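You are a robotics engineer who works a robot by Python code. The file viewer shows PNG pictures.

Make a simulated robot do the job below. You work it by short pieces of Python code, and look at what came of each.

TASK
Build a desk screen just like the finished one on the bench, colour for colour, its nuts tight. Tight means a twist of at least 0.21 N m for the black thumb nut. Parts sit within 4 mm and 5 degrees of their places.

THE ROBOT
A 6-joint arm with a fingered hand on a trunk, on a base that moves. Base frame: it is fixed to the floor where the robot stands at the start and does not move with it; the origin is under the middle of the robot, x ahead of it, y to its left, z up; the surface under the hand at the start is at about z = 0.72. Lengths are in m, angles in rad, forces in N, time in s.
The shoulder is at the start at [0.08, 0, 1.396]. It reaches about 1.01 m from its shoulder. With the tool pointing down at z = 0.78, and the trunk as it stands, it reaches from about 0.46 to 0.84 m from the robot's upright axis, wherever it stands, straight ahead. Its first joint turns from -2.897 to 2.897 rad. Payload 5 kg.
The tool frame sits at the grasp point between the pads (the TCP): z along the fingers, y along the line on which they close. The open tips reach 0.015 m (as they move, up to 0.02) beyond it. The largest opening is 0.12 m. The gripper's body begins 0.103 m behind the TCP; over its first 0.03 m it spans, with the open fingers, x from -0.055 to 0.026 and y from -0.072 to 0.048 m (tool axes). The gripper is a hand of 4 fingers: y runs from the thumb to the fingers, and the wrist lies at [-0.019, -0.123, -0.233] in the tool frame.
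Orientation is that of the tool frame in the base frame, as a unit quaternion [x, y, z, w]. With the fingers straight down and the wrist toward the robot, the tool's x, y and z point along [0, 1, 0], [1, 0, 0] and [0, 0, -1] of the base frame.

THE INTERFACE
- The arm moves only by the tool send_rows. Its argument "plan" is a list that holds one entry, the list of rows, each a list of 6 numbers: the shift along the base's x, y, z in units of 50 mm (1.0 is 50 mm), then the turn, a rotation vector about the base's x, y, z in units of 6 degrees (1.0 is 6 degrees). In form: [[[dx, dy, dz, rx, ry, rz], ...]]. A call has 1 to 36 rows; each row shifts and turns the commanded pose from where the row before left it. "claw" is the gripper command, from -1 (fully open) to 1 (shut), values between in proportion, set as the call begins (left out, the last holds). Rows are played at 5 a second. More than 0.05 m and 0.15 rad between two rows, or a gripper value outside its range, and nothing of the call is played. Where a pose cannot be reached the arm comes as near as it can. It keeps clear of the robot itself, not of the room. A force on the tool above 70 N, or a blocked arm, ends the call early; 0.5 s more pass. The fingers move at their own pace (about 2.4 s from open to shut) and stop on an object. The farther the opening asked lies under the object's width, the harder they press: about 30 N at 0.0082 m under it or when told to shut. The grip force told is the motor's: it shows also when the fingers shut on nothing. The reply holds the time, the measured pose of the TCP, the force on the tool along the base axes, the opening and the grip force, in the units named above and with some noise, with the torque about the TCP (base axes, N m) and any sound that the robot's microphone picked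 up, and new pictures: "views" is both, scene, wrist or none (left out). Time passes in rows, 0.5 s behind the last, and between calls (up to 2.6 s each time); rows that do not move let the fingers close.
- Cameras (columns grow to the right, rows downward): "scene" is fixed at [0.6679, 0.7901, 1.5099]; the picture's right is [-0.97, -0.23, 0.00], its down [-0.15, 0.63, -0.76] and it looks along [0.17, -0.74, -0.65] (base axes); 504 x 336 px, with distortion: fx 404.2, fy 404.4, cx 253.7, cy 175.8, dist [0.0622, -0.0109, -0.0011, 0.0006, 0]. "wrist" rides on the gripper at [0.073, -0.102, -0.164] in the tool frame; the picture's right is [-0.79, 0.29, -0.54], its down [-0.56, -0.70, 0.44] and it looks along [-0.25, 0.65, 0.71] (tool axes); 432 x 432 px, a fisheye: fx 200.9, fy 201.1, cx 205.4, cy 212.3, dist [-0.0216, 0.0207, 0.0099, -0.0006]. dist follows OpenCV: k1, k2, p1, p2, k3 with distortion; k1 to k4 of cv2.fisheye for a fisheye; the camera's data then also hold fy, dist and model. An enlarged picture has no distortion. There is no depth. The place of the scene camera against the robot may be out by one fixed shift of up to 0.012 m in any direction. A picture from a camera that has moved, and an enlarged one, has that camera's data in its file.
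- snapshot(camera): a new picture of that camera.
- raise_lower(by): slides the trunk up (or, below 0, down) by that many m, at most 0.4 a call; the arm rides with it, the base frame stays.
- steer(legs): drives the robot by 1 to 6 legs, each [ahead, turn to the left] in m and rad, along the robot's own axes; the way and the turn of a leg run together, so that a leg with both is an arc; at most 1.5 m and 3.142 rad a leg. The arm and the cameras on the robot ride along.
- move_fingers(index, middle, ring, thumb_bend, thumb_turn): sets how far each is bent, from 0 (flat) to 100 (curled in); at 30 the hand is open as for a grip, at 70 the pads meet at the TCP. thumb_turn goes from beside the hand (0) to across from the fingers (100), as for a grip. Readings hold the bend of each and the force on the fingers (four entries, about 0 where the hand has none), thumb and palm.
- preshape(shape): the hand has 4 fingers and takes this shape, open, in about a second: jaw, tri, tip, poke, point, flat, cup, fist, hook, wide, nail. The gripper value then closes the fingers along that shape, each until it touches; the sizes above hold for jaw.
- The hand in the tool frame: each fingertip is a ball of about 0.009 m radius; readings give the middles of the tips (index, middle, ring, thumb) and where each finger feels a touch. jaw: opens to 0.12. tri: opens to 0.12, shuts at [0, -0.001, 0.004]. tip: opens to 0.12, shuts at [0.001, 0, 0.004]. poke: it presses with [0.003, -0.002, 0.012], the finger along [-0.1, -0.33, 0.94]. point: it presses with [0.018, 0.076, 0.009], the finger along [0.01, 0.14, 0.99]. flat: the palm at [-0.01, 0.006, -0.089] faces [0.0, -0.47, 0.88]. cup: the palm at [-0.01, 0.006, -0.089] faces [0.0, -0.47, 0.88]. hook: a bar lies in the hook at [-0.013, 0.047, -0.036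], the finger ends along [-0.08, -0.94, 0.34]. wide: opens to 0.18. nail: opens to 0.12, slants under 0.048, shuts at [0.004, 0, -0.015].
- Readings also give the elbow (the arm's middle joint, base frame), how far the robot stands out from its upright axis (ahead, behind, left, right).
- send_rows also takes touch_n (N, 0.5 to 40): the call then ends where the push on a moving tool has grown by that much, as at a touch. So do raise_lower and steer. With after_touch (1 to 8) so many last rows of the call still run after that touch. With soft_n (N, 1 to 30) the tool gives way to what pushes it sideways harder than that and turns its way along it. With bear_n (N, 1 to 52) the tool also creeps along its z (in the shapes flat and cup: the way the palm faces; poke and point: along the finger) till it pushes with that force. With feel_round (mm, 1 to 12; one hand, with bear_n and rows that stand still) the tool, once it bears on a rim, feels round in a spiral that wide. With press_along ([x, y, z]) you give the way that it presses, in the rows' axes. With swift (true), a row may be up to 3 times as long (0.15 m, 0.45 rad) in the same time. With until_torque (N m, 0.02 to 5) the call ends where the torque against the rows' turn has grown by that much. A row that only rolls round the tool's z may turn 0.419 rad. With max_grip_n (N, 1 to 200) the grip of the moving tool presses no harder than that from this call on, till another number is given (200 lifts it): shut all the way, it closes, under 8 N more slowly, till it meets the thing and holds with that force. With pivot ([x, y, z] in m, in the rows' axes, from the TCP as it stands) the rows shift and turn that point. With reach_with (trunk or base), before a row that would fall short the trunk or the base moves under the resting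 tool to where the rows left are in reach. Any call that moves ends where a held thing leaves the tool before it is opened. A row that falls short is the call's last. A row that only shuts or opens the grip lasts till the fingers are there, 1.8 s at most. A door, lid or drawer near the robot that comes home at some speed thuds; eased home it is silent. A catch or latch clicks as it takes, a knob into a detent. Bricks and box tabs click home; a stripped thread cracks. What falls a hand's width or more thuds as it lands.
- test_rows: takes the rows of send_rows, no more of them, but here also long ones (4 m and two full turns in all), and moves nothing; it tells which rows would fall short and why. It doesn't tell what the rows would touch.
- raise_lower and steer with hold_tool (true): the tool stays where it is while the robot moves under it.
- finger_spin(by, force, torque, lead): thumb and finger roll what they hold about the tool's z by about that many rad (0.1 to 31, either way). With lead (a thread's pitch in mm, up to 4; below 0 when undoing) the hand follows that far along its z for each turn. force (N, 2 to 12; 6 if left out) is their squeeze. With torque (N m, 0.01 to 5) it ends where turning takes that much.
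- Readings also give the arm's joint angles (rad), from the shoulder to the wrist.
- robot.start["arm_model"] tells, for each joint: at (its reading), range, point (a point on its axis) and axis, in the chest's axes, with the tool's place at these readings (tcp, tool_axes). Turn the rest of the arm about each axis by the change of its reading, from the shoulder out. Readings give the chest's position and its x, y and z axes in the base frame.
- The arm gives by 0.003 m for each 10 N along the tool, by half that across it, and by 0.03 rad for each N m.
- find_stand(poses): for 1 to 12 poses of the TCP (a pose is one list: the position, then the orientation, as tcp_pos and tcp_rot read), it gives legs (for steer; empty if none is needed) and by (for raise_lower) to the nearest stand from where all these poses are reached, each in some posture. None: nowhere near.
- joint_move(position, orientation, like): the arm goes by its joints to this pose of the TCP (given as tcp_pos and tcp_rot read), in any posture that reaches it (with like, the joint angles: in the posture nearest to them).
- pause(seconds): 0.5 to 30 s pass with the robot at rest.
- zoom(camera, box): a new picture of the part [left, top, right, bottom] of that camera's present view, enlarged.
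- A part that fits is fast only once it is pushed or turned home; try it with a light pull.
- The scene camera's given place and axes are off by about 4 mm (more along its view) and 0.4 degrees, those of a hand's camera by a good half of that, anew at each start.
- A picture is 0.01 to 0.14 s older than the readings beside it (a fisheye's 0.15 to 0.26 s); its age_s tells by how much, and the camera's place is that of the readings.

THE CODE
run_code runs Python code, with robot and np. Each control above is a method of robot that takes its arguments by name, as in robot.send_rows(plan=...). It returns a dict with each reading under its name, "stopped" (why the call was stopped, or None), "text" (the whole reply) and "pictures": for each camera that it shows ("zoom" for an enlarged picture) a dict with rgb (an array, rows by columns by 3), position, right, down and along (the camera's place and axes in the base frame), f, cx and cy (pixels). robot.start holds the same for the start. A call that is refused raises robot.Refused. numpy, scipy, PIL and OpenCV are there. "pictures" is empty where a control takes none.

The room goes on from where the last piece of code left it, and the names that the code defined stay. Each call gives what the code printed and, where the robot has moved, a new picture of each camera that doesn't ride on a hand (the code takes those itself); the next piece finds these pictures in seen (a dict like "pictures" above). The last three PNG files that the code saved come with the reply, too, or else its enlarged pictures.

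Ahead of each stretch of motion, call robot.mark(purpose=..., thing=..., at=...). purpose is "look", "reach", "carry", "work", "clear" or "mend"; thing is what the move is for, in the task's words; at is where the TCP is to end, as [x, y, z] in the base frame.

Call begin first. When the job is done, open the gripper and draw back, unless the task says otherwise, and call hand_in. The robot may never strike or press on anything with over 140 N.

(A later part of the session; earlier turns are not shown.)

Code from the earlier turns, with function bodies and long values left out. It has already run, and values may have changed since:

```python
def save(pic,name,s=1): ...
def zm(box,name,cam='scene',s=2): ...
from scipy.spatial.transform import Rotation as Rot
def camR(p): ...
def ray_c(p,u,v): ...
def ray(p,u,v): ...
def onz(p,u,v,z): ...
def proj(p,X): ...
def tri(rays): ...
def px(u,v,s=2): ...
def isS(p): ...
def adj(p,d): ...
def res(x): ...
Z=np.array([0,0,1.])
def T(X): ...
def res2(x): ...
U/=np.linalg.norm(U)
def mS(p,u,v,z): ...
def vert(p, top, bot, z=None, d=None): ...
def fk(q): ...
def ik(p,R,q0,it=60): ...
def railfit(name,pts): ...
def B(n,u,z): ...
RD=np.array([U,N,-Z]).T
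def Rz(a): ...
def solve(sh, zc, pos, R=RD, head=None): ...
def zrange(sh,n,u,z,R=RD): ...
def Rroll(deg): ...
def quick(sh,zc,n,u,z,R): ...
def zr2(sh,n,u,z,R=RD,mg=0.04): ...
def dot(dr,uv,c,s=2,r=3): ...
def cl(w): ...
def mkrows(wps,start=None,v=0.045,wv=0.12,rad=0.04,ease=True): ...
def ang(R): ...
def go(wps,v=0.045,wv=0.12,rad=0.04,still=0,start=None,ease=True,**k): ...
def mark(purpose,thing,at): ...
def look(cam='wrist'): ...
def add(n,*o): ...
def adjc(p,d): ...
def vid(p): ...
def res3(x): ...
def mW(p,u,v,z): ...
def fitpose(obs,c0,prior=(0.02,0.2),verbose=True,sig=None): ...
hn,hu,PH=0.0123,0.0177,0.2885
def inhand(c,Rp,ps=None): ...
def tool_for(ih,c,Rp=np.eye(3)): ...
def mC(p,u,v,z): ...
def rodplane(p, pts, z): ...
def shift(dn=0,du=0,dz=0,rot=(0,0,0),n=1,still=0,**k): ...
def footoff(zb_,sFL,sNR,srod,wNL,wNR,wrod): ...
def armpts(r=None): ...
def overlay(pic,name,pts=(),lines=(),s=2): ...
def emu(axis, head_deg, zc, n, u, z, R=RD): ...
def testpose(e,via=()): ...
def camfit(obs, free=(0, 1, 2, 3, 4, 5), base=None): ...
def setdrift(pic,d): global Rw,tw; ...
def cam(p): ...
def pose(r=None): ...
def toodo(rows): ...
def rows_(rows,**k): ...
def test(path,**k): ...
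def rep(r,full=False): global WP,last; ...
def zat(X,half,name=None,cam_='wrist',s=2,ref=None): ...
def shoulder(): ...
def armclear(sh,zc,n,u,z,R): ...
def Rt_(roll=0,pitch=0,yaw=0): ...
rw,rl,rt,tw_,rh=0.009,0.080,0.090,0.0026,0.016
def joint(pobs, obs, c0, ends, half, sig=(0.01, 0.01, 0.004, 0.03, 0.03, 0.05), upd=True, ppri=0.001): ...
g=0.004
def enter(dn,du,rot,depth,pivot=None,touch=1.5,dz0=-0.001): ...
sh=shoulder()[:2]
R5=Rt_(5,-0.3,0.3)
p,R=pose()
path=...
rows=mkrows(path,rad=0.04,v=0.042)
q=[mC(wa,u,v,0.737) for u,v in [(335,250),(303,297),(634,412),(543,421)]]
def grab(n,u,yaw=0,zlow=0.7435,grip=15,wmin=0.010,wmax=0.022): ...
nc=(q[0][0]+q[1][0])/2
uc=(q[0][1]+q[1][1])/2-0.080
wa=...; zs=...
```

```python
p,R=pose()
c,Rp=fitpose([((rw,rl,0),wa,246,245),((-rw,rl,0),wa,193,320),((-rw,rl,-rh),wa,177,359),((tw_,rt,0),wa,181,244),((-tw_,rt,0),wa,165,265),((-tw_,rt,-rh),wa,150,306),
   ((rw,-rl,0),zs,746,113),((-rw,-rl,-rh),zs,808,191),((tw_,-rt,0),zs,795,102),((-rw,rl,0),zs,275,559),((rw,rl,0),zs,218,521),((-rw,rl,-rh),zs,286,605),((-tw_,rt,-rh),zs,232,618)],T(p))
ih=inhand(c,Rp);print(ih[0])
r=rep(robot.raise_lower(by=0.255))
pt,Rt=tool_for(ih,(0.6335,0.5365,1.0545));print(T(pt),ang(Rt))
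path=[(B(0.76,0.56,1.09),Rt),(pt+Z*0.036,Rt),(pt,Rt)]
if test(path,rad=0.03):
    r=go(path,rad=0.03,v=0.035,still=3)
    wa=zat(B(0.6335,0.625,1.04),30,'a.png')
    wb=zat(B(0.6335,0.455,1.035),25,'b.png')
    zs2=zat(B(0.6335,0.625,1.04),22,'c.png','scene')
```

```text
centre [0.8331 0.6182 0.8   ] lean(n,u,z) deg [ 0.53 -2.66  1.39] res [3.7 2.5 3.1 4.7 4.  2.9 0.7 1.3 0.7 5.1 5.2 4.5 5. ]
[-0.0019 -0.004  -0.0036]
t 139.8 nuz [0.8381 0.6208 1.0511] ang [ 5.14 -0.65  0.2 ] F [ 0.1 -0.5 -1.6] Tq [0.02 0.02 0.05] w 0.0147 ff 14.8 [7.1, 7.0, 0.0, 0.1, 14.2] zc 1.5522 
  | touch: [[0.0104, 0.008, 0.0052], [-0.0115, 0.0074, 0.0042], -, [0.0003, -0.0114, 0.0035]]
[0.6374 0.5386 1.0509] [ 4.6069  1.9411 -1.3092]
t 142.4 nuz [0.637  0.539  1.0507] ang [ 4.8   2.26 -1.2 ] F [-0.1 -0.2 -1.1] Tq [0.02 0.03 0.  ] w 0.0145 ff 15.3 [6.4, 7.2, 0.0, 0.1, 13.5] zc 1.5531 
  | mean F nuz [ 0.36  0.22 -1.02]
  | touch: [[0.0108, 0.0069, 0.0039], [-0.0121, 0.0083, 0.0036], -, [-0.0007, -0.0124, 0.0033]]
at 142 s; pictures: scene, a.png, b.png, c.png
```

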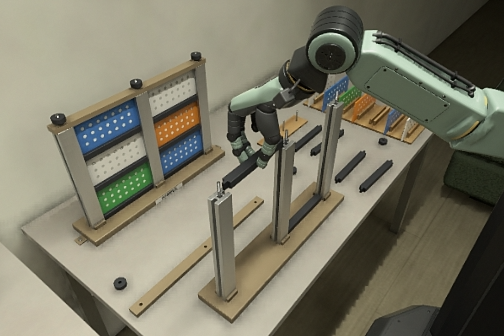

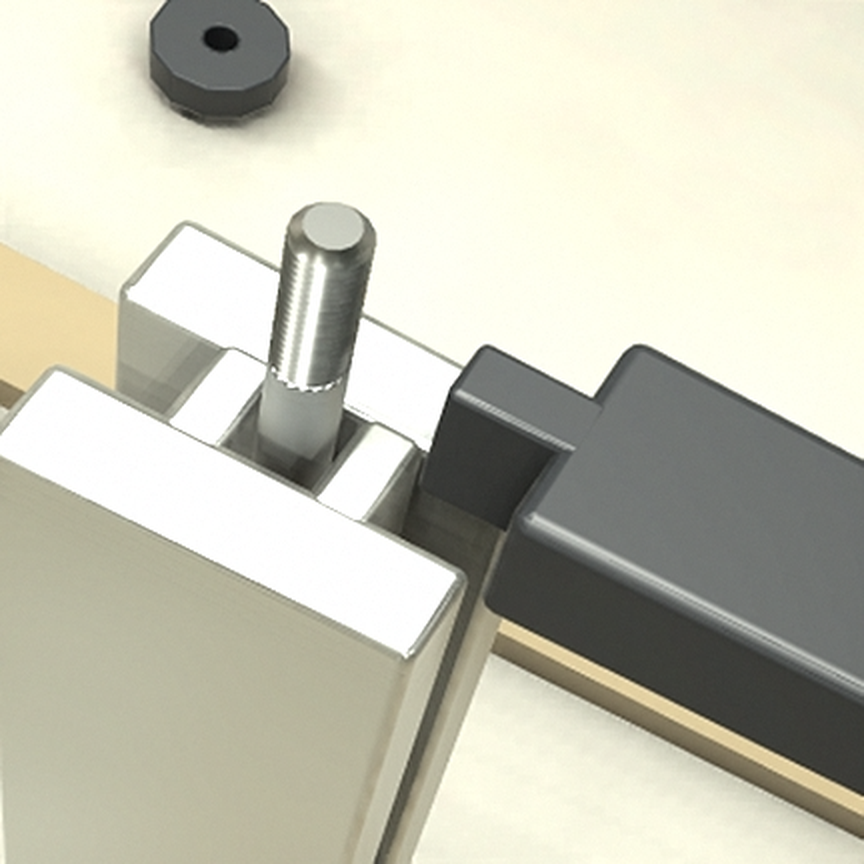

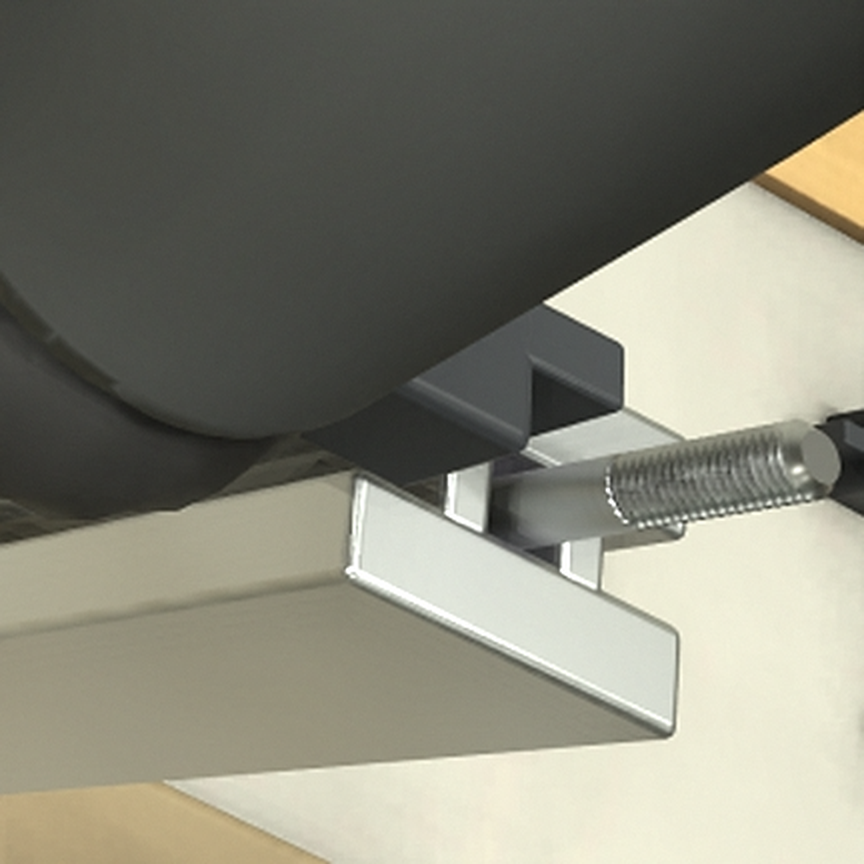

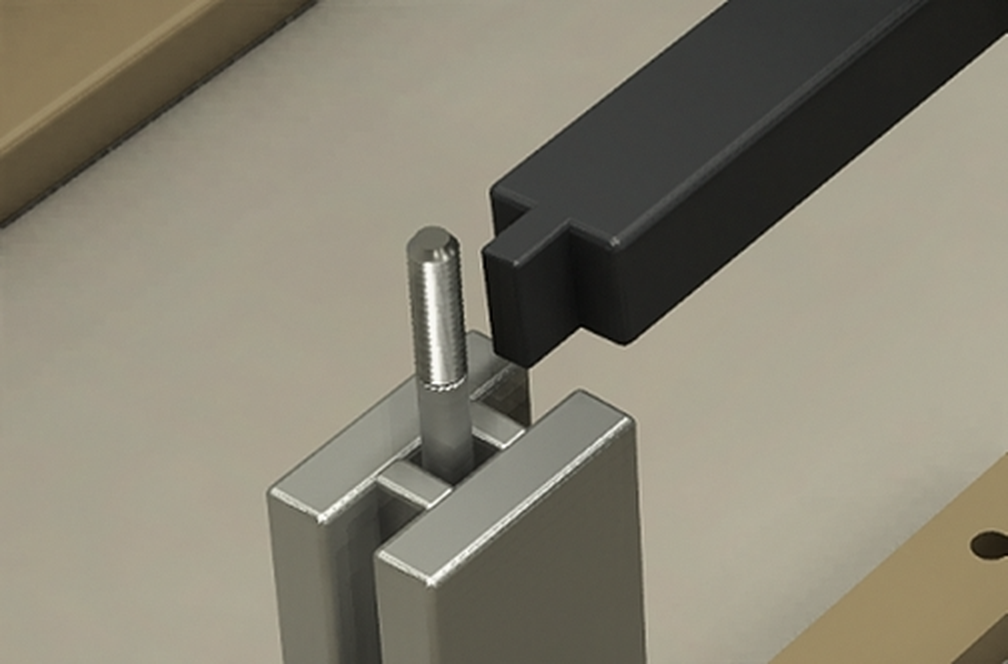

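```python
pobs=[(1,(hn,hu),zs2,266,489),(1,(g,hu),zs2,322,525),(1,(-g,hu),zs2,373,553),(1,(-hn,hu),zs2,432,588),(1,(-hn,-hu),zs2,636,420),(1,(-g,-hu),zs2,581,389),(1,(hn,-hu),zs2,473,329),
 (1,(hn,hu),wa,186,219),(1,(g,hu),wa,119,290),(1,(-g,hu),wa,53,363),(1,(-hn,-hu),wa,406,662),(1,(-g,-hu),wa,468,576),
 (2,(-g,hu),wb,355,473),(2,(-hn,hu),wb,347,576),(2,(-hn,-hu),wb,674,738),(2,(-g,-hu),wb,681,632)]
obs=[((-rw,rl,0),wa,519,518),((-rw,rl,-rh),wa,484,605),((rw,rl,0),wa,636,342),((-tw_,rt,-rh),wa,420,487),((tw_,rt,0),wa,484,343),((-tw_,rt,0),wa,450,392),
 ((-rw,rl,0),zs2,618,245),((-rw,rl,-rh),zs2,626,346),((rw,rl,0),zs2,489,187),((-tw_,rt,-rh),zs2,527,369),((tw_,rt,0),zs2,482,247),((tw_,rt,-rh),zs2,494,350),((-rw,-rl,0),wb,526,449),((-tw_,-rt,0),wb,622,411),((tw_,-rt,0),wb,624,346)]
p,R=pose();c,Rp,oL,oR,x=joint(pobs,obs,T(p+R@ih[0]),(1,2),rh)
```

```text
part [0.6369 0.5351 1.0514] lean [0.24 1.69 1.41] cam [ 0.0025 -0.0016 -0.0001] [ 0.06 -0.07 -0.13] maxres [1.4 1.7 1.1 1.5 1.1 1.6 1.7 0.8 2.7 1.1 0.4 1.8 1.8 0.6 1.2 1.3 0.4 0.6 1.4 0.5 0.2 1.3 0.8 0.1 0.6 1.  0.6 0.7 0.7 0.7 0.8]
{1: (array([0.6334, 0.636 ]), -0.0), 2: (array([0.6352, 0.4363]), 1.3)}
left end off [ 0.0009 -0.0009  0.006 ] right end off [ 0.0037 -0.0011  0.0052]
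at 142 s; pictures: none, as the robot has not moved
```

```python
def fix(c,Rp,oL,oR,half):
    m=(oL+oR)/2;lean=np.degrees(Rot.from_matrix(Rp).as_rotvec())
    yaw=np.degrees((oL[0]-oR[0])/0.174)
    return dict(dn=-m[0],du=-m[1],rot=(-lean[0],-lean[1],yaw),pivot=c+Rp@np.array([0,0,-half]))
r=enter(depth=0.022,**fix(c,Rp,oL,oR,rh))
wa=zat(B(0.6335,0.625,1.03),30,'a.png')
wb=zat(B(0.6335,0.455,1.03),25,'b.png')
if r['stopped'] is None and abs(r['wrist_force'][2])<2.5:
    r=rep(robot.raise_lower(by=-0.258))
    r=shift(0,0,-0.02,n=8,touch_n=2.5)
    wc=zat(pose()[0],110,'c.png')
```

```text
t 144.6 nuz [0.6345 0.5401 1.0299] ang [ 4.22  0.47 -1.87] F [ 0.1 -0.4 -1.1] Tq [-0.01 -0.03  0.05] w 0.0139 ff 14.8 [6.8, 7.3, 0.0, 0.0, 14.0] zc 1.5531 
  | touch: [[0.0114, 0.0065, 0.0051], [-0.0116, 0.0083, 0.0039], -, [-0.0005, -0.0119, 0.0039]]
t 148.1 nuz [0.6348 0.5384 0.7724] ang [ 4.31  0.41 -1.77] F [0.5 0.3 0.1] Tq [-0.01  0.    0.03] w 0.014 ff 15.0 [7.0, 8.1, 0.0, 0.0, 14.4] zc 1.2981 
  | touch: [[0.0113, 0.0071, 0.0055], [-0.0122, 0.0084, 0.0046], -, [-0.0004, -0.0126, 0.0042]]
t 150.2 nuz [0.6339 0.5389 0.7568] ang [ 4.31  0.41 -1.77] F [-0.2  0.6  0.6] Tq [ 0.01 -0.    0.04] w 0.0141 ff 14.9 [7.4, 7.5, 0.0, 0.1, 14.2] zc 1.2981 STOP
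  | touch: [[0.0106, 0.0068, 0.0045], [-0.012, 0.0083, 0.0047], -, [0.0001, -0.0114, 0.0032]]
  | stopped in row 8: the force on the tool changed by as much as was asked; the commanded pose now lies on the row's line, as far along as the tool got
at 150 s; pictures: scene, a.png, b.png, c.png
```

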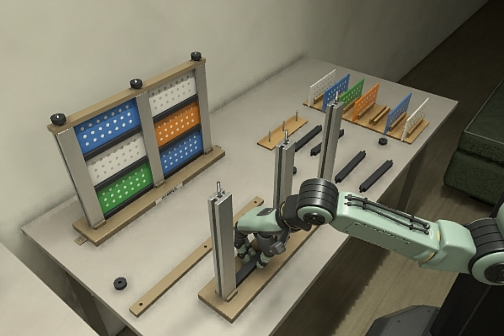

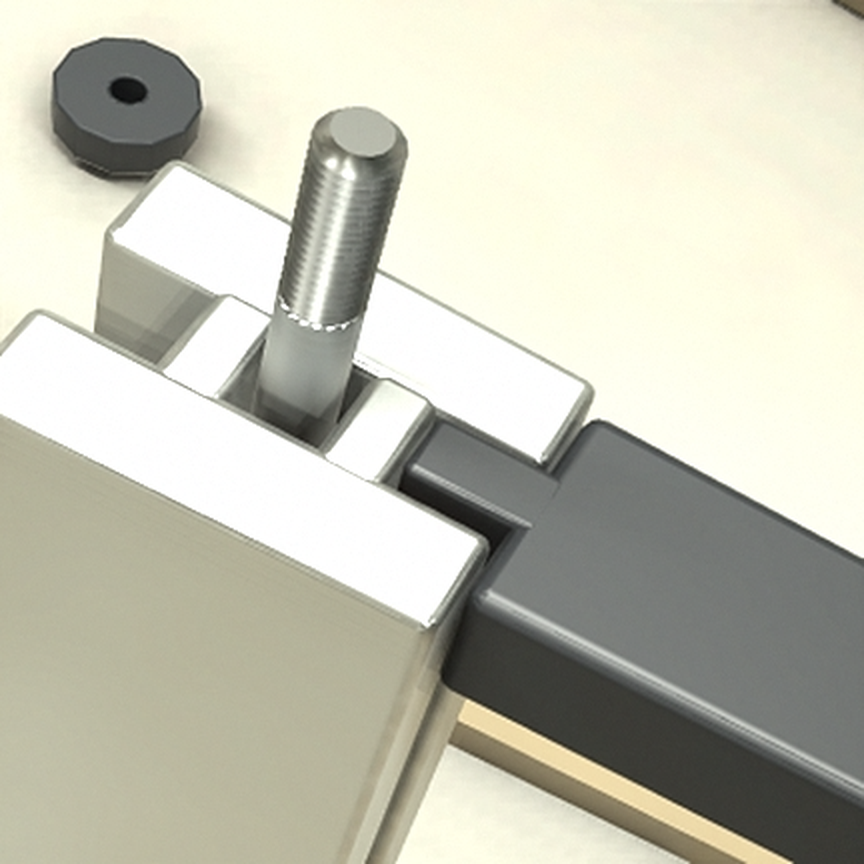

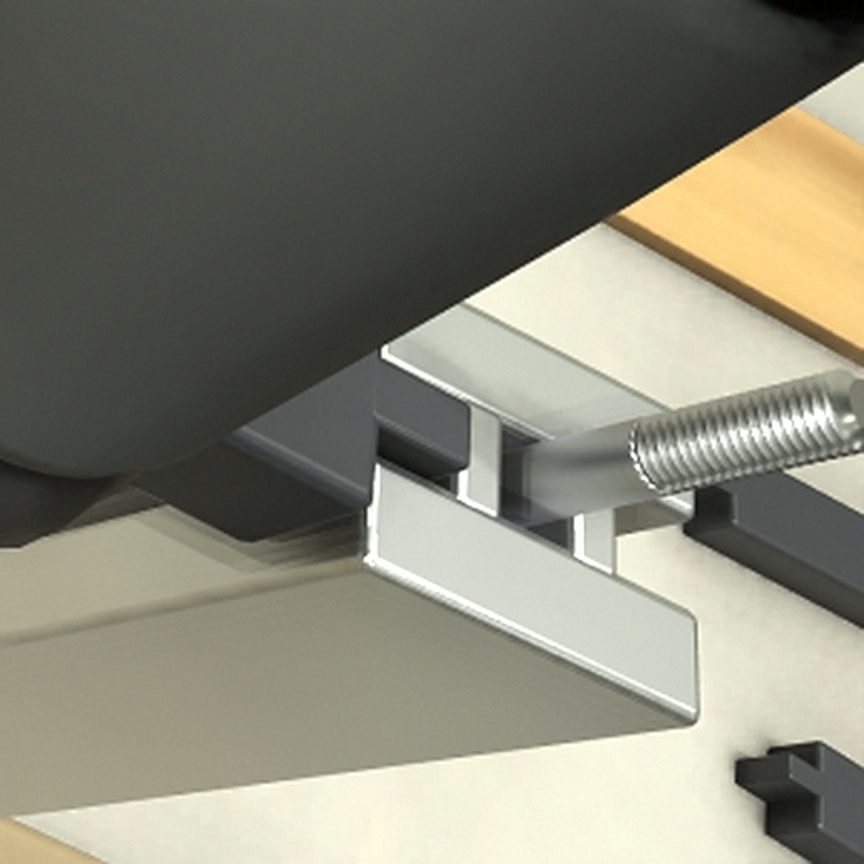

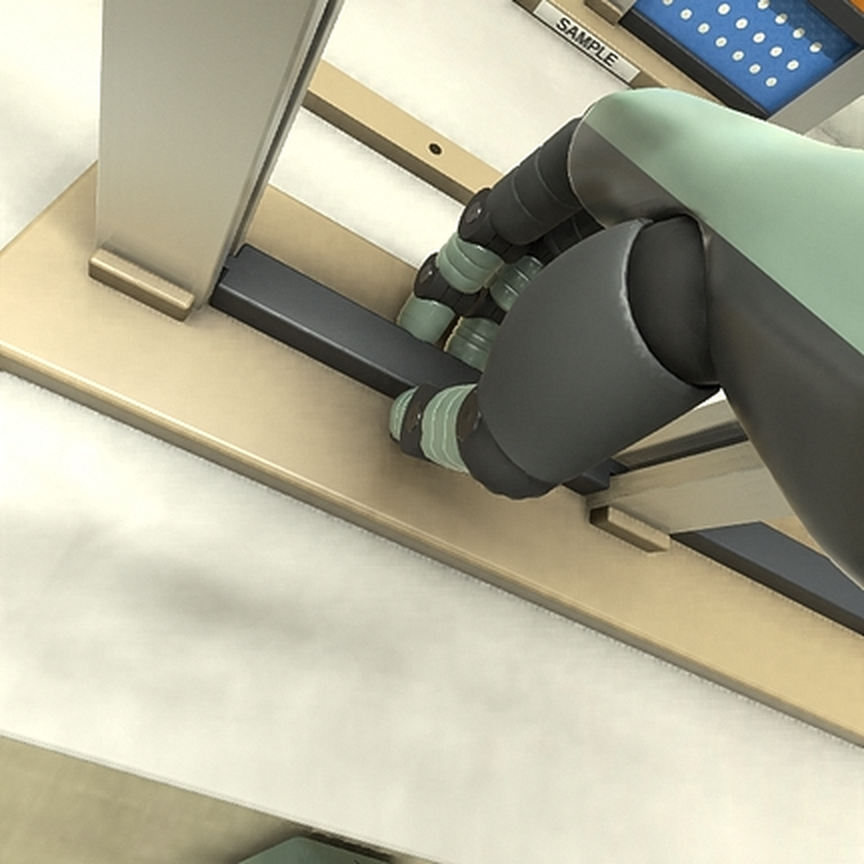

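```python
Rb=Rt_(0,5,0.3)
print(armclear(sh,1.298,0.772,0.566,0.72,Rb))
p,R=pose()
mark('clear','rail',p+Z*0.05)
r=rows_([[0,0,0.01,0,0,0]],claw=cl(0.036))
p,R=pose()
path=[(p+Z*0.10,R),(B(0.665,0.555,0.95),Rt_(0,2,0)),(B(0.772,0.566,0.95),Rb)]
if test(path,rad=0.04,v=0.04):
    mark('reach','top bar',B(0.772,0.566,0.725))
    r=go(path,rad=0.04,v=0.04)
    r=rep(robot.preshape(shape='nail'));print(r['fingertips'])
    r=go([(B(0.772,0.566,0.915),Rb)],claw=cl(0.044),still=6,v=0.01);print(r['fingertips'])
    zs=zat(B(0.72,0.6,0.98),60,'a.png','scene')
    wa=zat(pose()[0],70,'b.png')
    zs2=zat(pose()[0],20,'c.png','scene')
```

```text
(array([0.81, 1.12]), [0.239, 0.061, 0.076], array([0.365, 0.393, 0.985]))
t 151.9 nuz [0.6339 0.5388 0.7567] ang [ 4.22  0.47 -1.87] F [-0.5  0.2 -1.2] Tq [ 0.02 -0.   -0.03] w 0.0362 ff 0.1 [0.1, 0.1, 0.0, 0.0, 0.1] zc 1.2981 
t 154.6 nuz [0.7727 0.5666 0.9519] ang [0.18 5.03 0.39] F [-0.2 -0.4  0.5] Tq [-0.02 -0.03  0.02] w 0.0356 ff 0.1 [0.0, 0.0, 0.1, 0.0, 0.0] zc 1.2981 
t 155.4 nuz [0.7726 0.5667 0.9515] ang [0.27 4.97 0.39] F [ 0.1  0.7 -0.4] Tq [ 0.04 -0.01 -0.03] w 0.1083 ff 0.1 [0.0, 0.0, 0.0, 0.0, 0.0] zc 1.2981 
[[0.0011, 0.0681, 0.0027], [-0.0119, -0.0058, -0.0525], [-0.0329, -0.0089, -0.0662], [0.0006, -0.0689, 0.002]]
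t 158.1 nuz [0.7727 0.5657 0.9126] ang [0.27 4.97 0.39] F [ 0.1  0.4 -0.1] Tq [ 0.02 -0.02  0.01] w 0.0437 ff 0.0 [0.1, 0.0, 0.1, 0.0, 0.0] zc 1.2981 
  | mean F nuz [ 0.16 -0.13  0.22]
[[0.0028, 0.0304, -0.0151], [-0.0104, -0.0039, -0.0547], [-0.0325, -0.0079, -0.0651], [0.0033, -0.0317, -0.0174]]
at 158 s; pictures: scene, a.png, b.png, c.png
```

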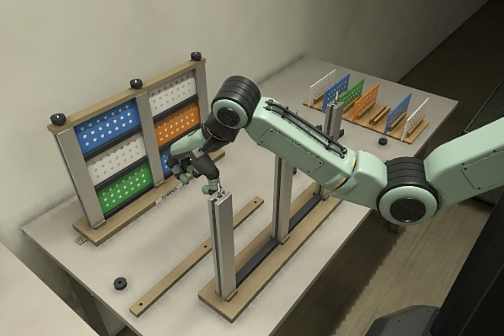

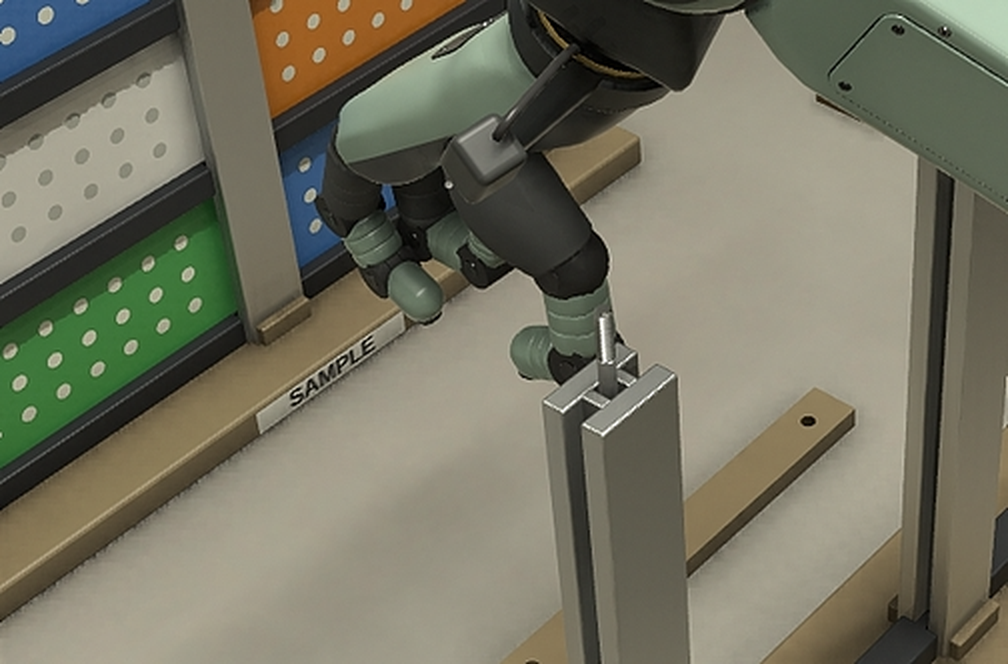

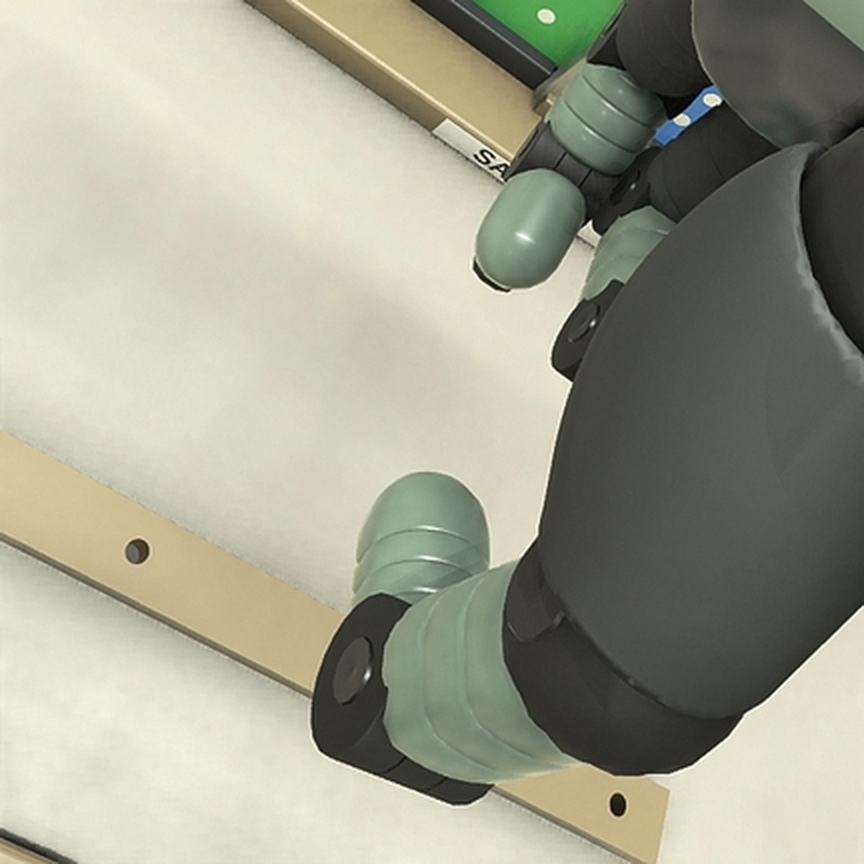

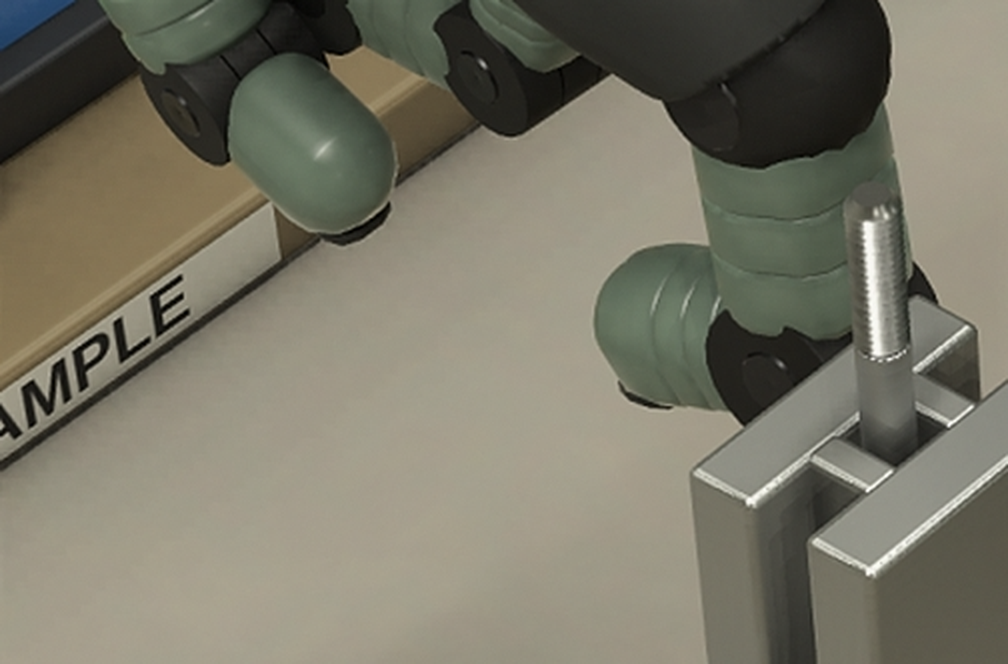

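```python
Rb=Rt_(0,0,0.3)
print(armclear(sh,1.298,0.791,0.566,0.737,Rb),mC(wa,137,551,0.7325),mC(wa,618,804,0.7327))
r=rep(robot.preshape(shape='tri'))
r=go([(B(0.792,0.566,0.905),Rb),(B(0.792,0.566,0.77),Rb)],claw=cl(0.086),v=0.02,rad=0.01,still=3)
print(r['fingertips'])
zs=zat(B(0.72,0.6,0.86),60,'a.png','scene')
wa=zat(B(0.765,0.57,0.7325),120,'b.png')
```

```text
(array([0.84, 1.07]), [0.24, 0.061, 0.076], array([0.363, 0.393, 0.983])) [0.7629 0.5682 0.7325] [0.7663 0.3682 0.7327]
t 159.0 nuz [0.7728 0.5658 0.9126] ang [0.27 4.97 0.39] F [-0.3  0.5  1.3] Tq [0.03 0.   0.01] w 0.1088 ff 0.0 [0.1, 0.0, 0.0, 0.0, 0.0] zc 1.2981 
t 162.1 nuz [0.7907 0.5646 0.7708] ang [-0.22 -0.13 -0.02] F [-0.7  0.   0.4] Tq [-0.01 -0.    0.  ] w 0.0867 ff 0.1 [0.0, 0.1, 0.0, 0.0, 0.1] zc 1.2981 
  | mean F nuz [ 0.12  0.02 -0.27]
[[0.0113, 0.0521, 0.0041], [-0.0129, 0.0525, 0.005], [-0.0325, -0.0079, -0.0651], [-0.0007, -0.0532, 0.0042]]
at 162 s; pictures: scene, a.png, b.png
```

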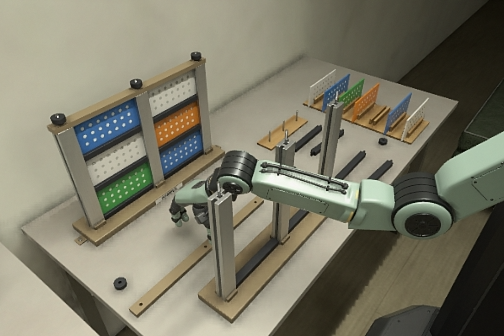

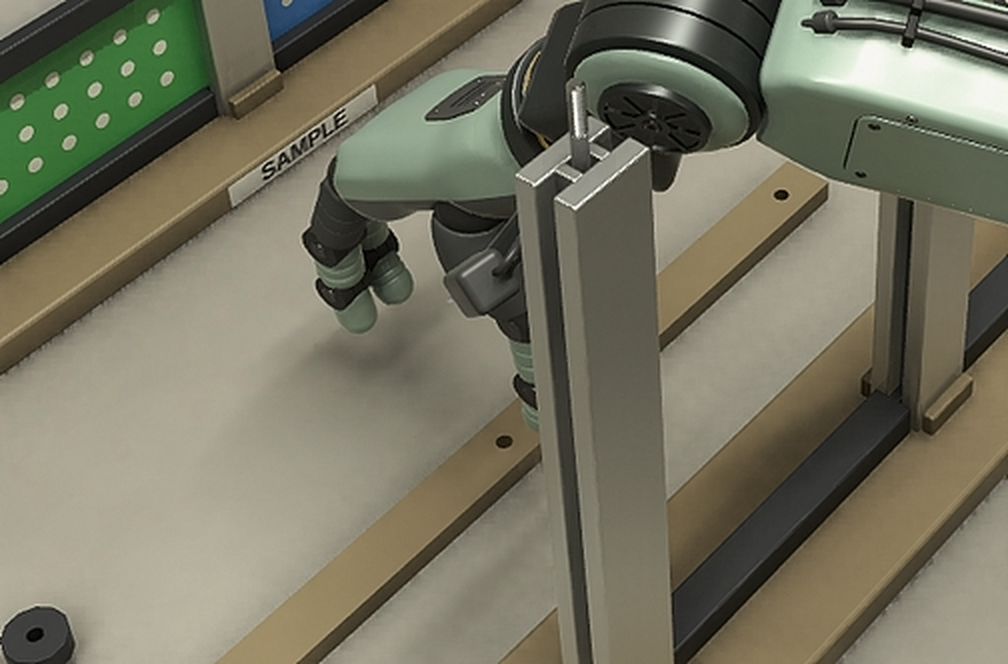

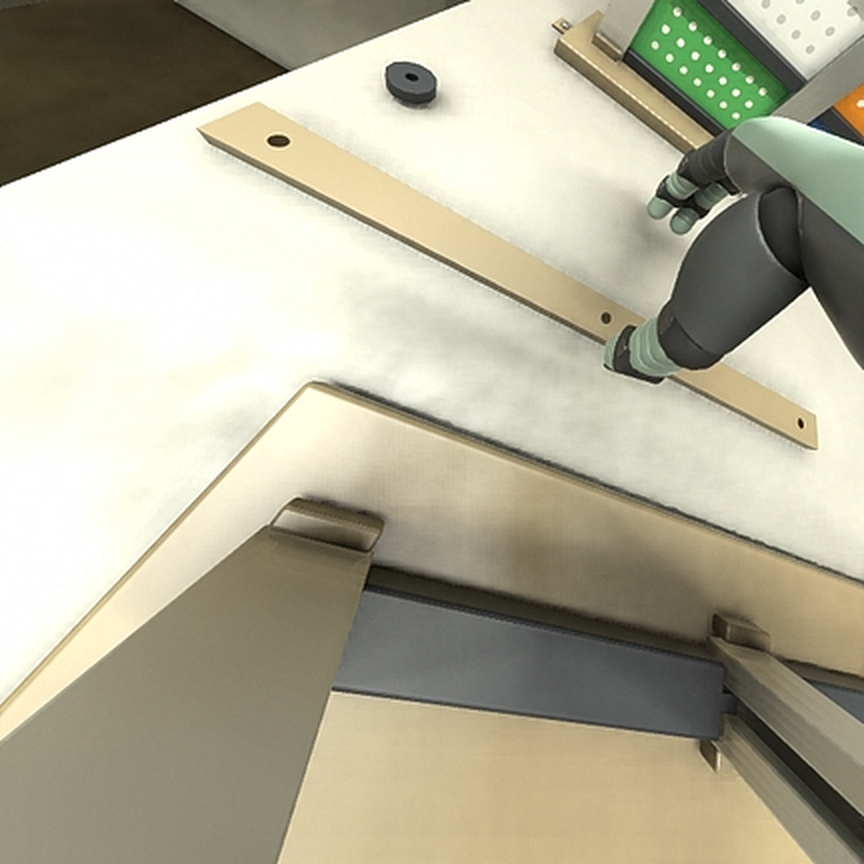

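```python
h=[mC(wa,u,v,0.7325) for u,v in [(278,141),(606,318),(801,423)]];print(h)
p,R=pose();t=T(p)
r=shift(min(0.002,h[1][0]+0.026-t[0]),h[1][1]-t[1],0.7435-t[2],n=3)
r=shift(0,0,-0.012,n=6,touch_n=1.2)
r=rows_([[0,0,0.02,0,0,0]]+[[0]*6]*3,claw=cl(0.036))
wa=zat(B(0.78,0.57,0.7325),120,'b.png')
print(r['fingertips'])
```

```text
[array([0.7592, 0.7692, 0.7325]), array([0.7626, 0.5682, 0.7325]), array([0.7661, 0.3662, 0.7325])]
t 163.2 nuz [0.7886 0.5701 0.7435] ang [-0.22 -0.13  0.08] F [0.5 0.3 0.1] Tq [ 0.    0.01 -0.01] w 0.0867 ff 0.0 [0.0, 0.1, 0.0, 0.1, 0.0] zc 1.2981 
t 164.8 nuz [0.7899 0.5705 0.7349] ang [-0.22 -0.13 -0.02] F [ 1.  -0.4  1.1] Tq [-0.   -0.02 -0.01] w 0.0865 ff 0.1 [0.0, 0.6, 0.0, 0.0, 0.0] zc 1.2981 STOP
  | touch: [-, [-0.0156, 0.0522, 0.0147], -, -]
  | stopped in row 6: the force on the tool changed by as much as was asked; the commanded pose now lies on the row's line, as far along as the tool got
t 166.1 nuz [0.7882 0.5687 0.7356] ang [-0.22 -0.13  0.08] F [ 0.  -0.3  0. ] Tq [0.   0.   0.01] w 0.0519 ff 1.9 [0.0, 0.1, 0.0, 0.1, 0.1] zc 1.2981 
  | mean F nuz [-0.23  0.17  0.3 ]
[[0.0109, 0.0299, 0.0054], [-0.0112, 0.029, 0.0044], [-0.0327, -0.0097, -0.0662], [-0.0009, -0.042, 0.0032]]
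at 167 s; pictures: scene, b.png
```

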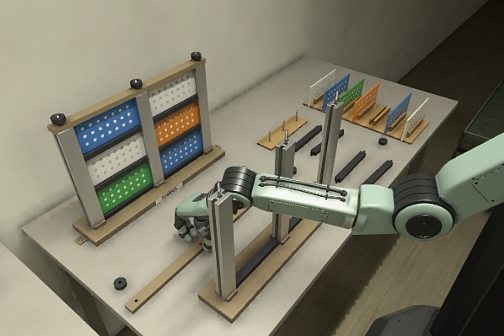

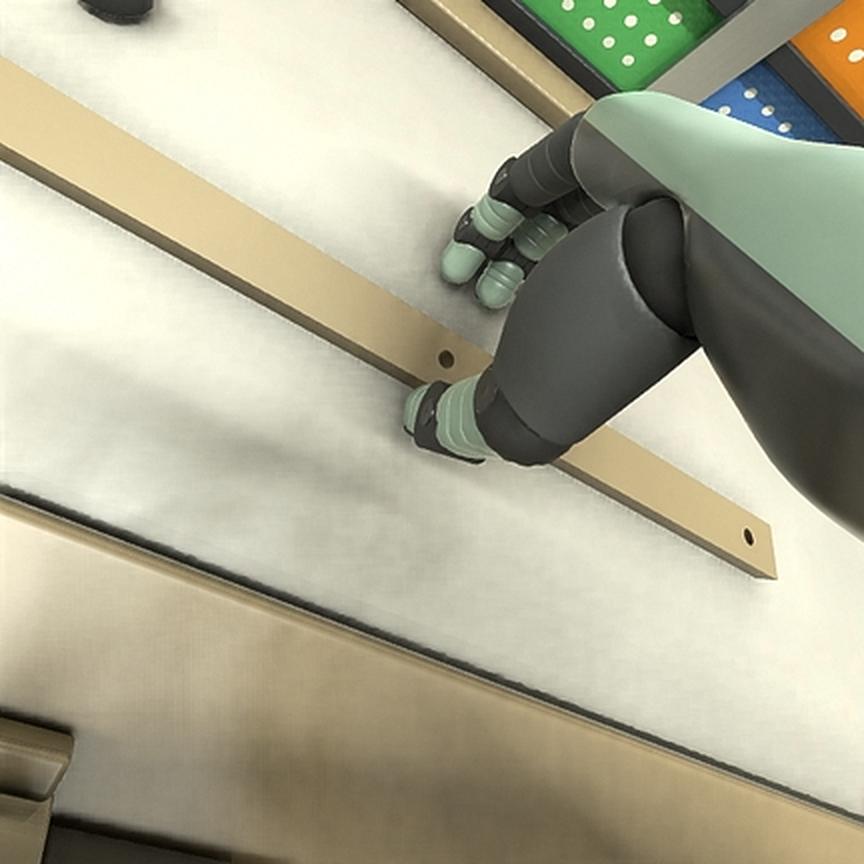

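```python
r=rows_([[0]*6]*6,claw=1,max_grip_n=15)
print(r['fingertips'],r['bend'])
wa=zat(B(0.78,0.57,0.7325),120,'b.png')
zs=zat(pose()[0],20,'a.png','scene')
```

```text
t 168.8 nuz [0.7884 0.5687 0.7354] ang [-0.22 -0.13  0.08] F [ 0.   0.2 -1.4] Tq [0.01 0.02 0.  ] w 0.0219 ff 15.3 [6.3, 6.0, 0.1, 0.1, 12.3] zc 1.2981 
  | mean F nuz [ 0.12  0.1  -0.26]
  | touch: [[0.0098, 0.0116, 0.0039], [-0.0119, 0.0119, 0.0045], -, [-0.0005, -0.0148, 0.0046]]
[[0.0106, 0.0187, 0.0047], [-0.012, 0.0178, 0.0036], [-0.0334, -0.0062, -0.0776], [0.0002, -0.0217, 0.0029]] [64.0, 64.0, 100.0, 62.0, 100.0]
at 169 s; pictures: scene, b.png, a.png
```

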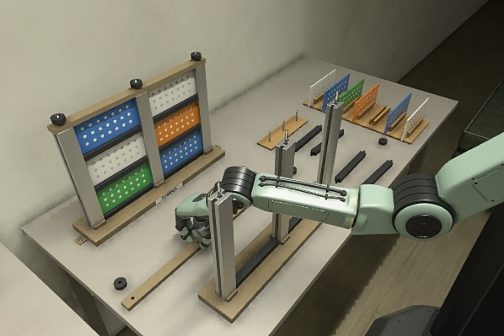

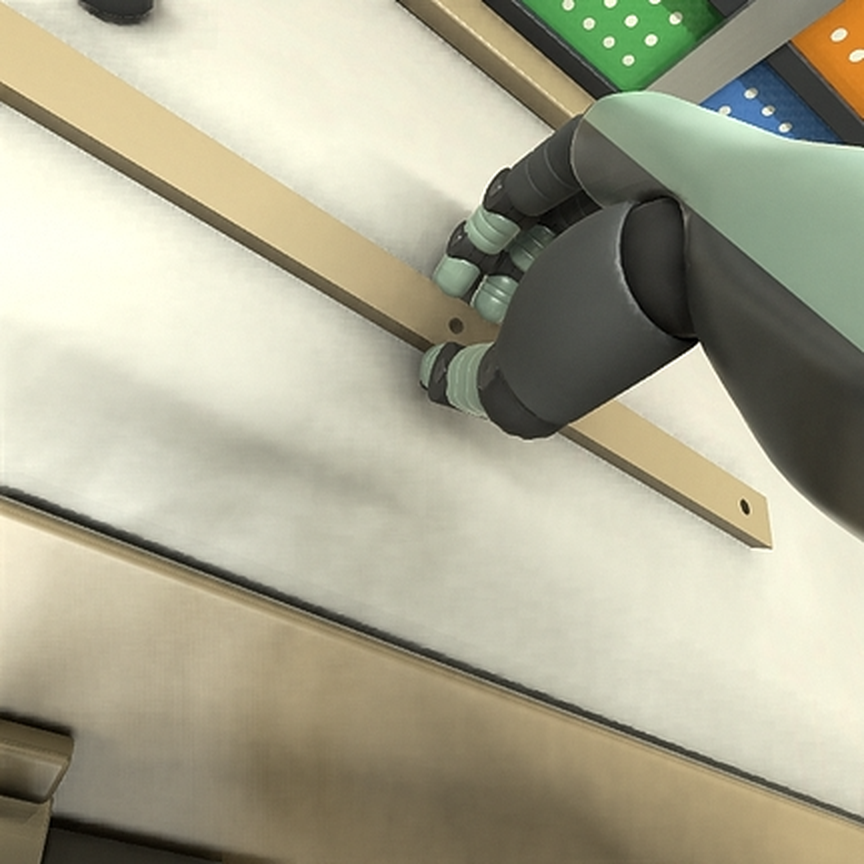

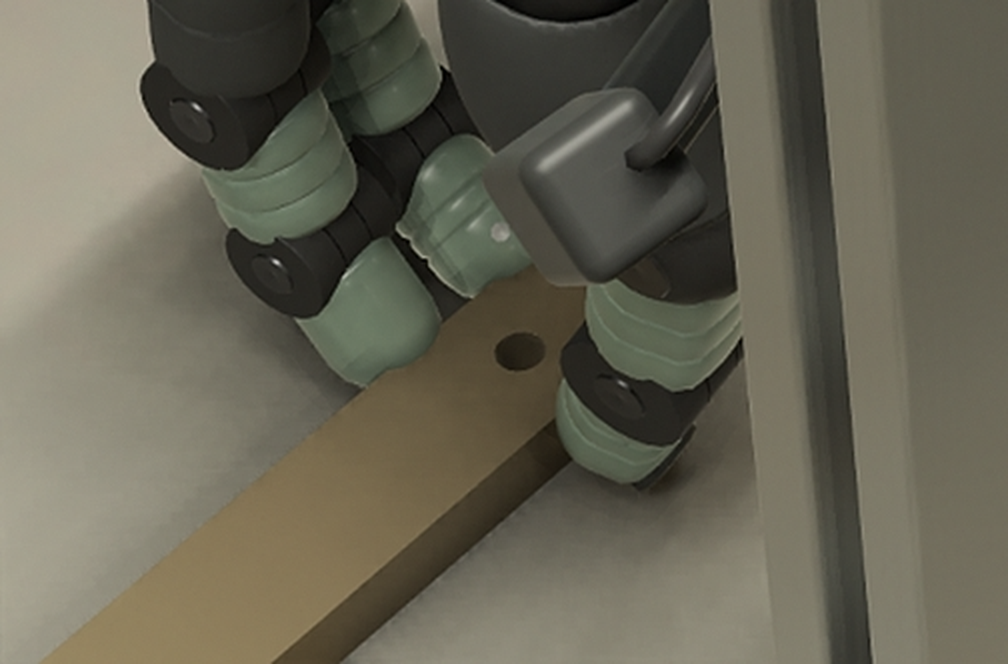

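```python
mark('carry','top bar',B(0.70,0.08,0.736))
r=shift(0,0,0.03,n=4,still=5)
print(r['fingertips'])
wa=zat(B(0.78,0.57,0.76),150,'b.png')
zs=zat(pose()[0],20,'a.png','scene')
```

```text
t 170.7 nuz [0.7882 0.5702 0.7663] ang [-0.22 -0.13  0.08] F [-0.   0.3 -2.4] Tq [ 0.03 -0.02  0.  ] w 0.0219 ff 15.0 [6.0, 6.1, 0.0, 0.0, 12.1] zc 1.2981 
  | mean F nuz [-0.18  0.01 -1.63]
  | touch: [[0.0109, 0.0122, 0.004], [-0.0125, 0.0116, 0.0033], -, [0.0001, -0.0137, 0.0041]]
[[0.0115, 0.0176, 0.0053], [-0.012, 0.0178, 0.0036], [-0.033, -0.005, -0.0776], [0.0002, -0.0217, 0.0029]]
at 171 s; pictures: scene, b.png, a.png
```

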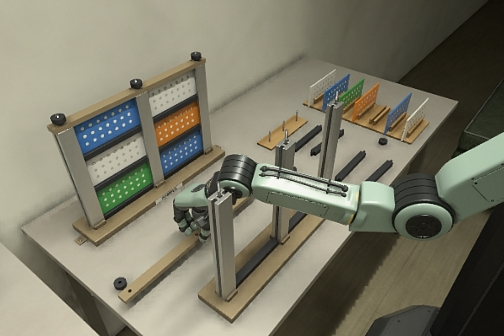

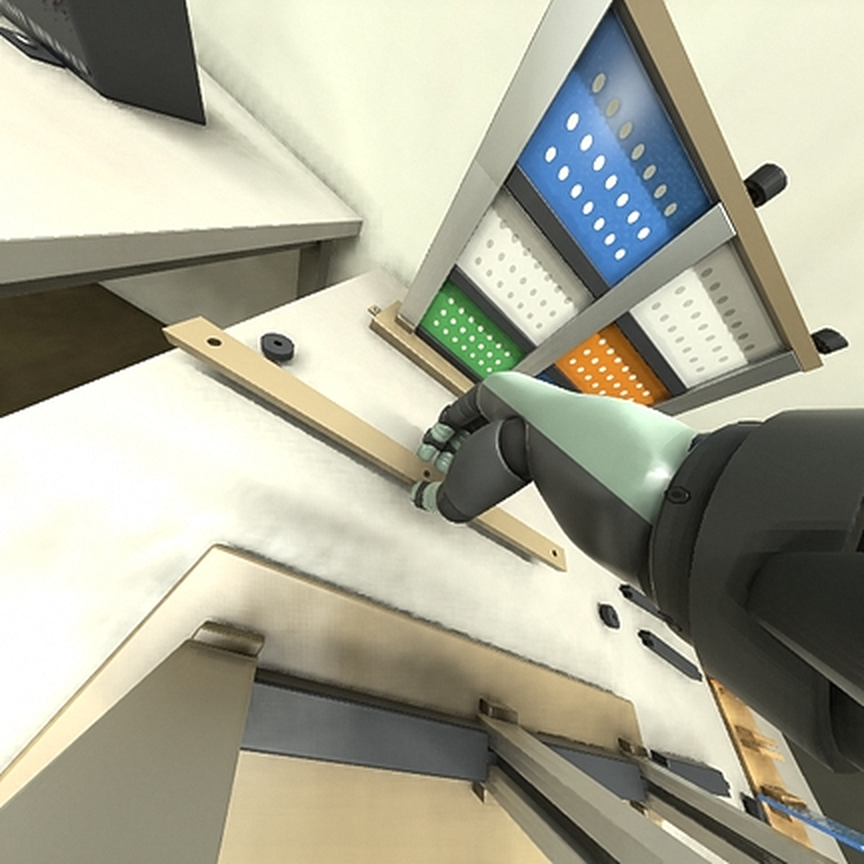

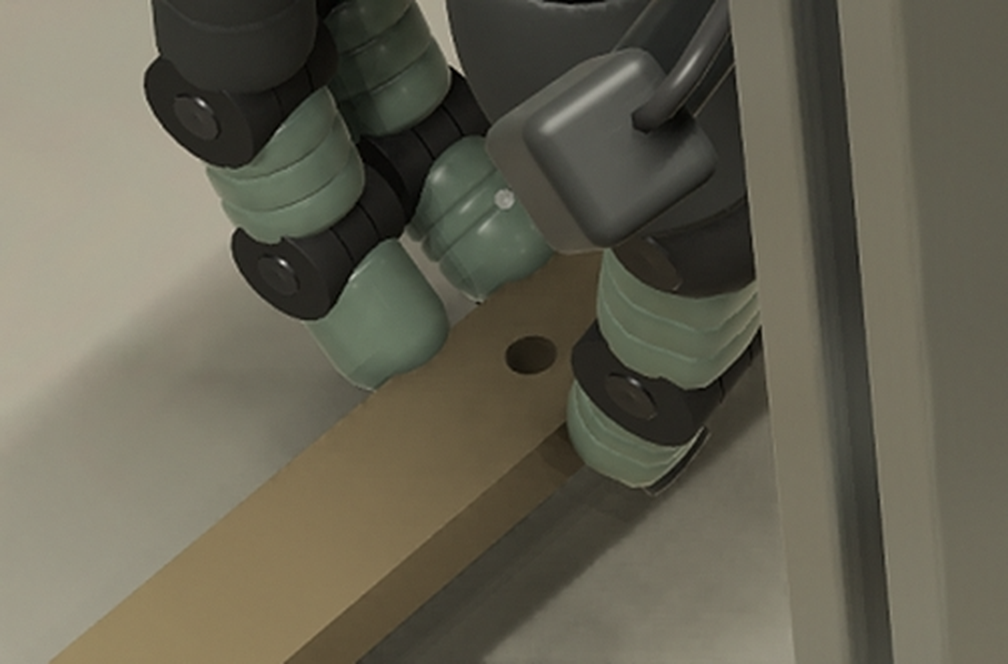

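```python
p,R=pose()
c,Rp=fitpose([((0,0.2,0),wa,214,342),((0,0,0),wa,427,474),((0,-0.2,0),wa,555,553),((0.013,0.222,0),wa,202,316),((-0.013,0.222,0),wa,162,328)],T(p)+[-0.0015,0,-0.003],sig=(0.005,0.005,0.001,0.05,0.01,0.05))
ih=inhand(c,Rp)
pt,Rt=tool_for(ih,(0.700,0.08,0.765),Rz(np.radians(-3)));print(T(pt),ang(Rt))
path=[(B(0.79,0.568,1.0),R),(B(0.78,0.10,1.0),R),(B(0.715,0.08,0.86),Rt),(pt,Rt)]
print(len(mkrows(path,rad=0.05,v=0.035)))
if test(path,rad=0.05,v=0.035):
    r=go(path,rad=0.05,v=0.035,still=3)
    wa=zat(pose()[0],150,'b.png')
    zs=zat(B(0.70,0.1,0.74),55,'a.png','scene')
```

```text
centre [0.7869 0.5699 0.7625] lean(n,u,z) deg [-0.81  0.02  0.25] res [0.5 0.4 0.7 0.6 0.1]
[0.7013 0.0802 0.7688] [ 0.5916 -0.1723 -3.1729]
30
t 177.2 nuz [0.7049 0.0805 0.7853] ang [ 0.39 -0.24 -3.11] F [-1.1 -1.2 -0.1] Tq [ 0.   -0.01  0.  ] w 0.0066 ff 0.1 [0.0, 0.1, 0.1, 0.0, 0.0] zc 1.2981 STOP
  | stopped in row 31: the held thing left the tool; the commanded pose is now the measured one
at 177 s; pictures: scene, b.png, a.png
```

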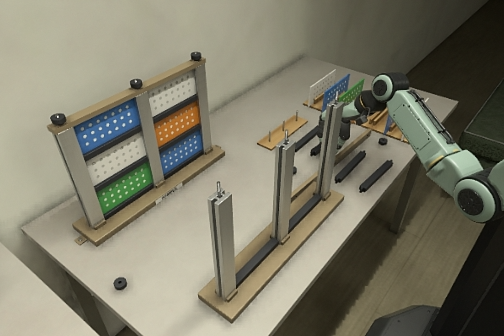

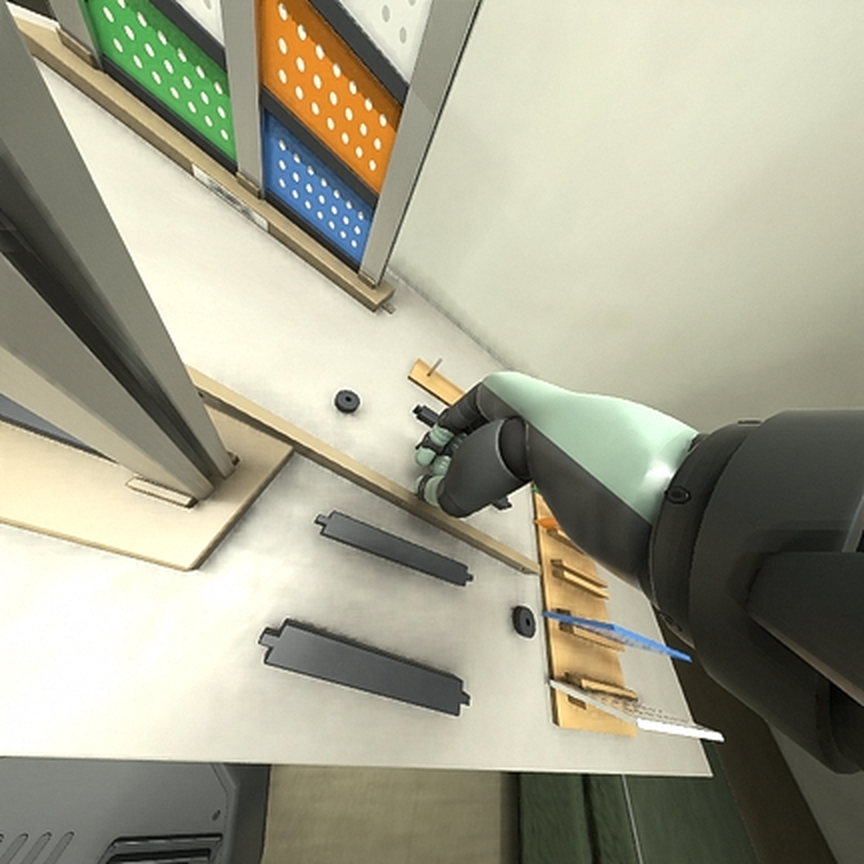

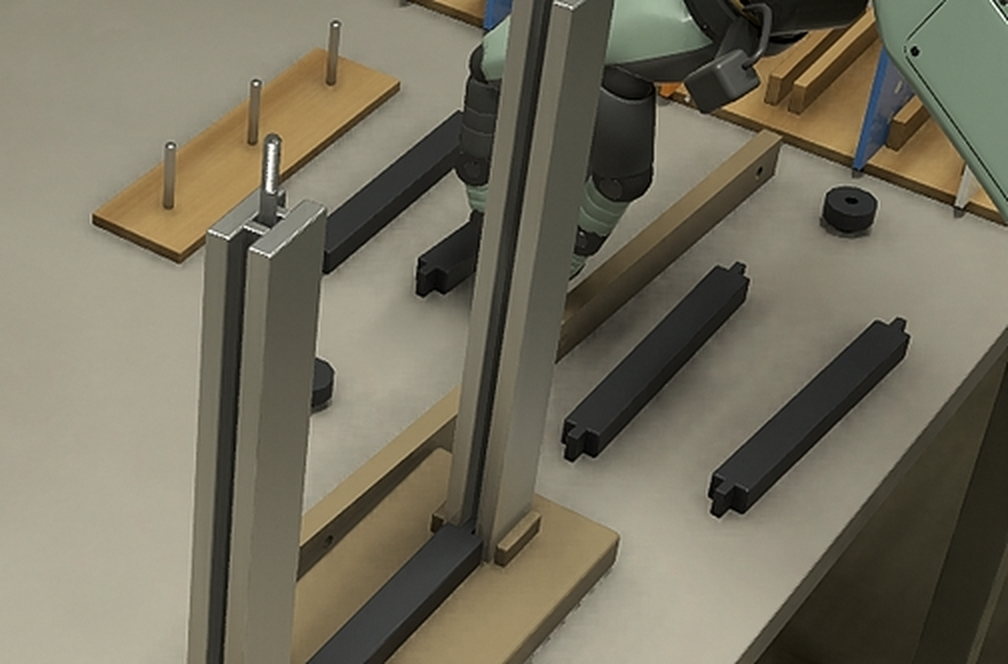

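```python
r=rep(robot.pause(seconds=0.6))
zs=zat(B(0.69,-0.06,0.74),24,'a.png','scene')
zs2=zat(B(0.69,0.24,0.74),22,'b.png','scene')
wa=zat(B(0.69,0.1,0.735),120,'c.png')
```

```text
t 177.9 nuz [0.7052 0.0805 0.7854] ang [ 0.39 -0.24 -3.11] F [-0.6 -0.1 -0.7] Tq [ 0.02 -0.   -0.02] w 0.0001 ff 15.0 [0.0, 0.0, 0.1, 0.1, 0.0] zc 1.2981 
  | mean F nuz [ 0.24  0.25 -0.03]
at 178 s; pictures: scene, a.png, b.png, c.png
```

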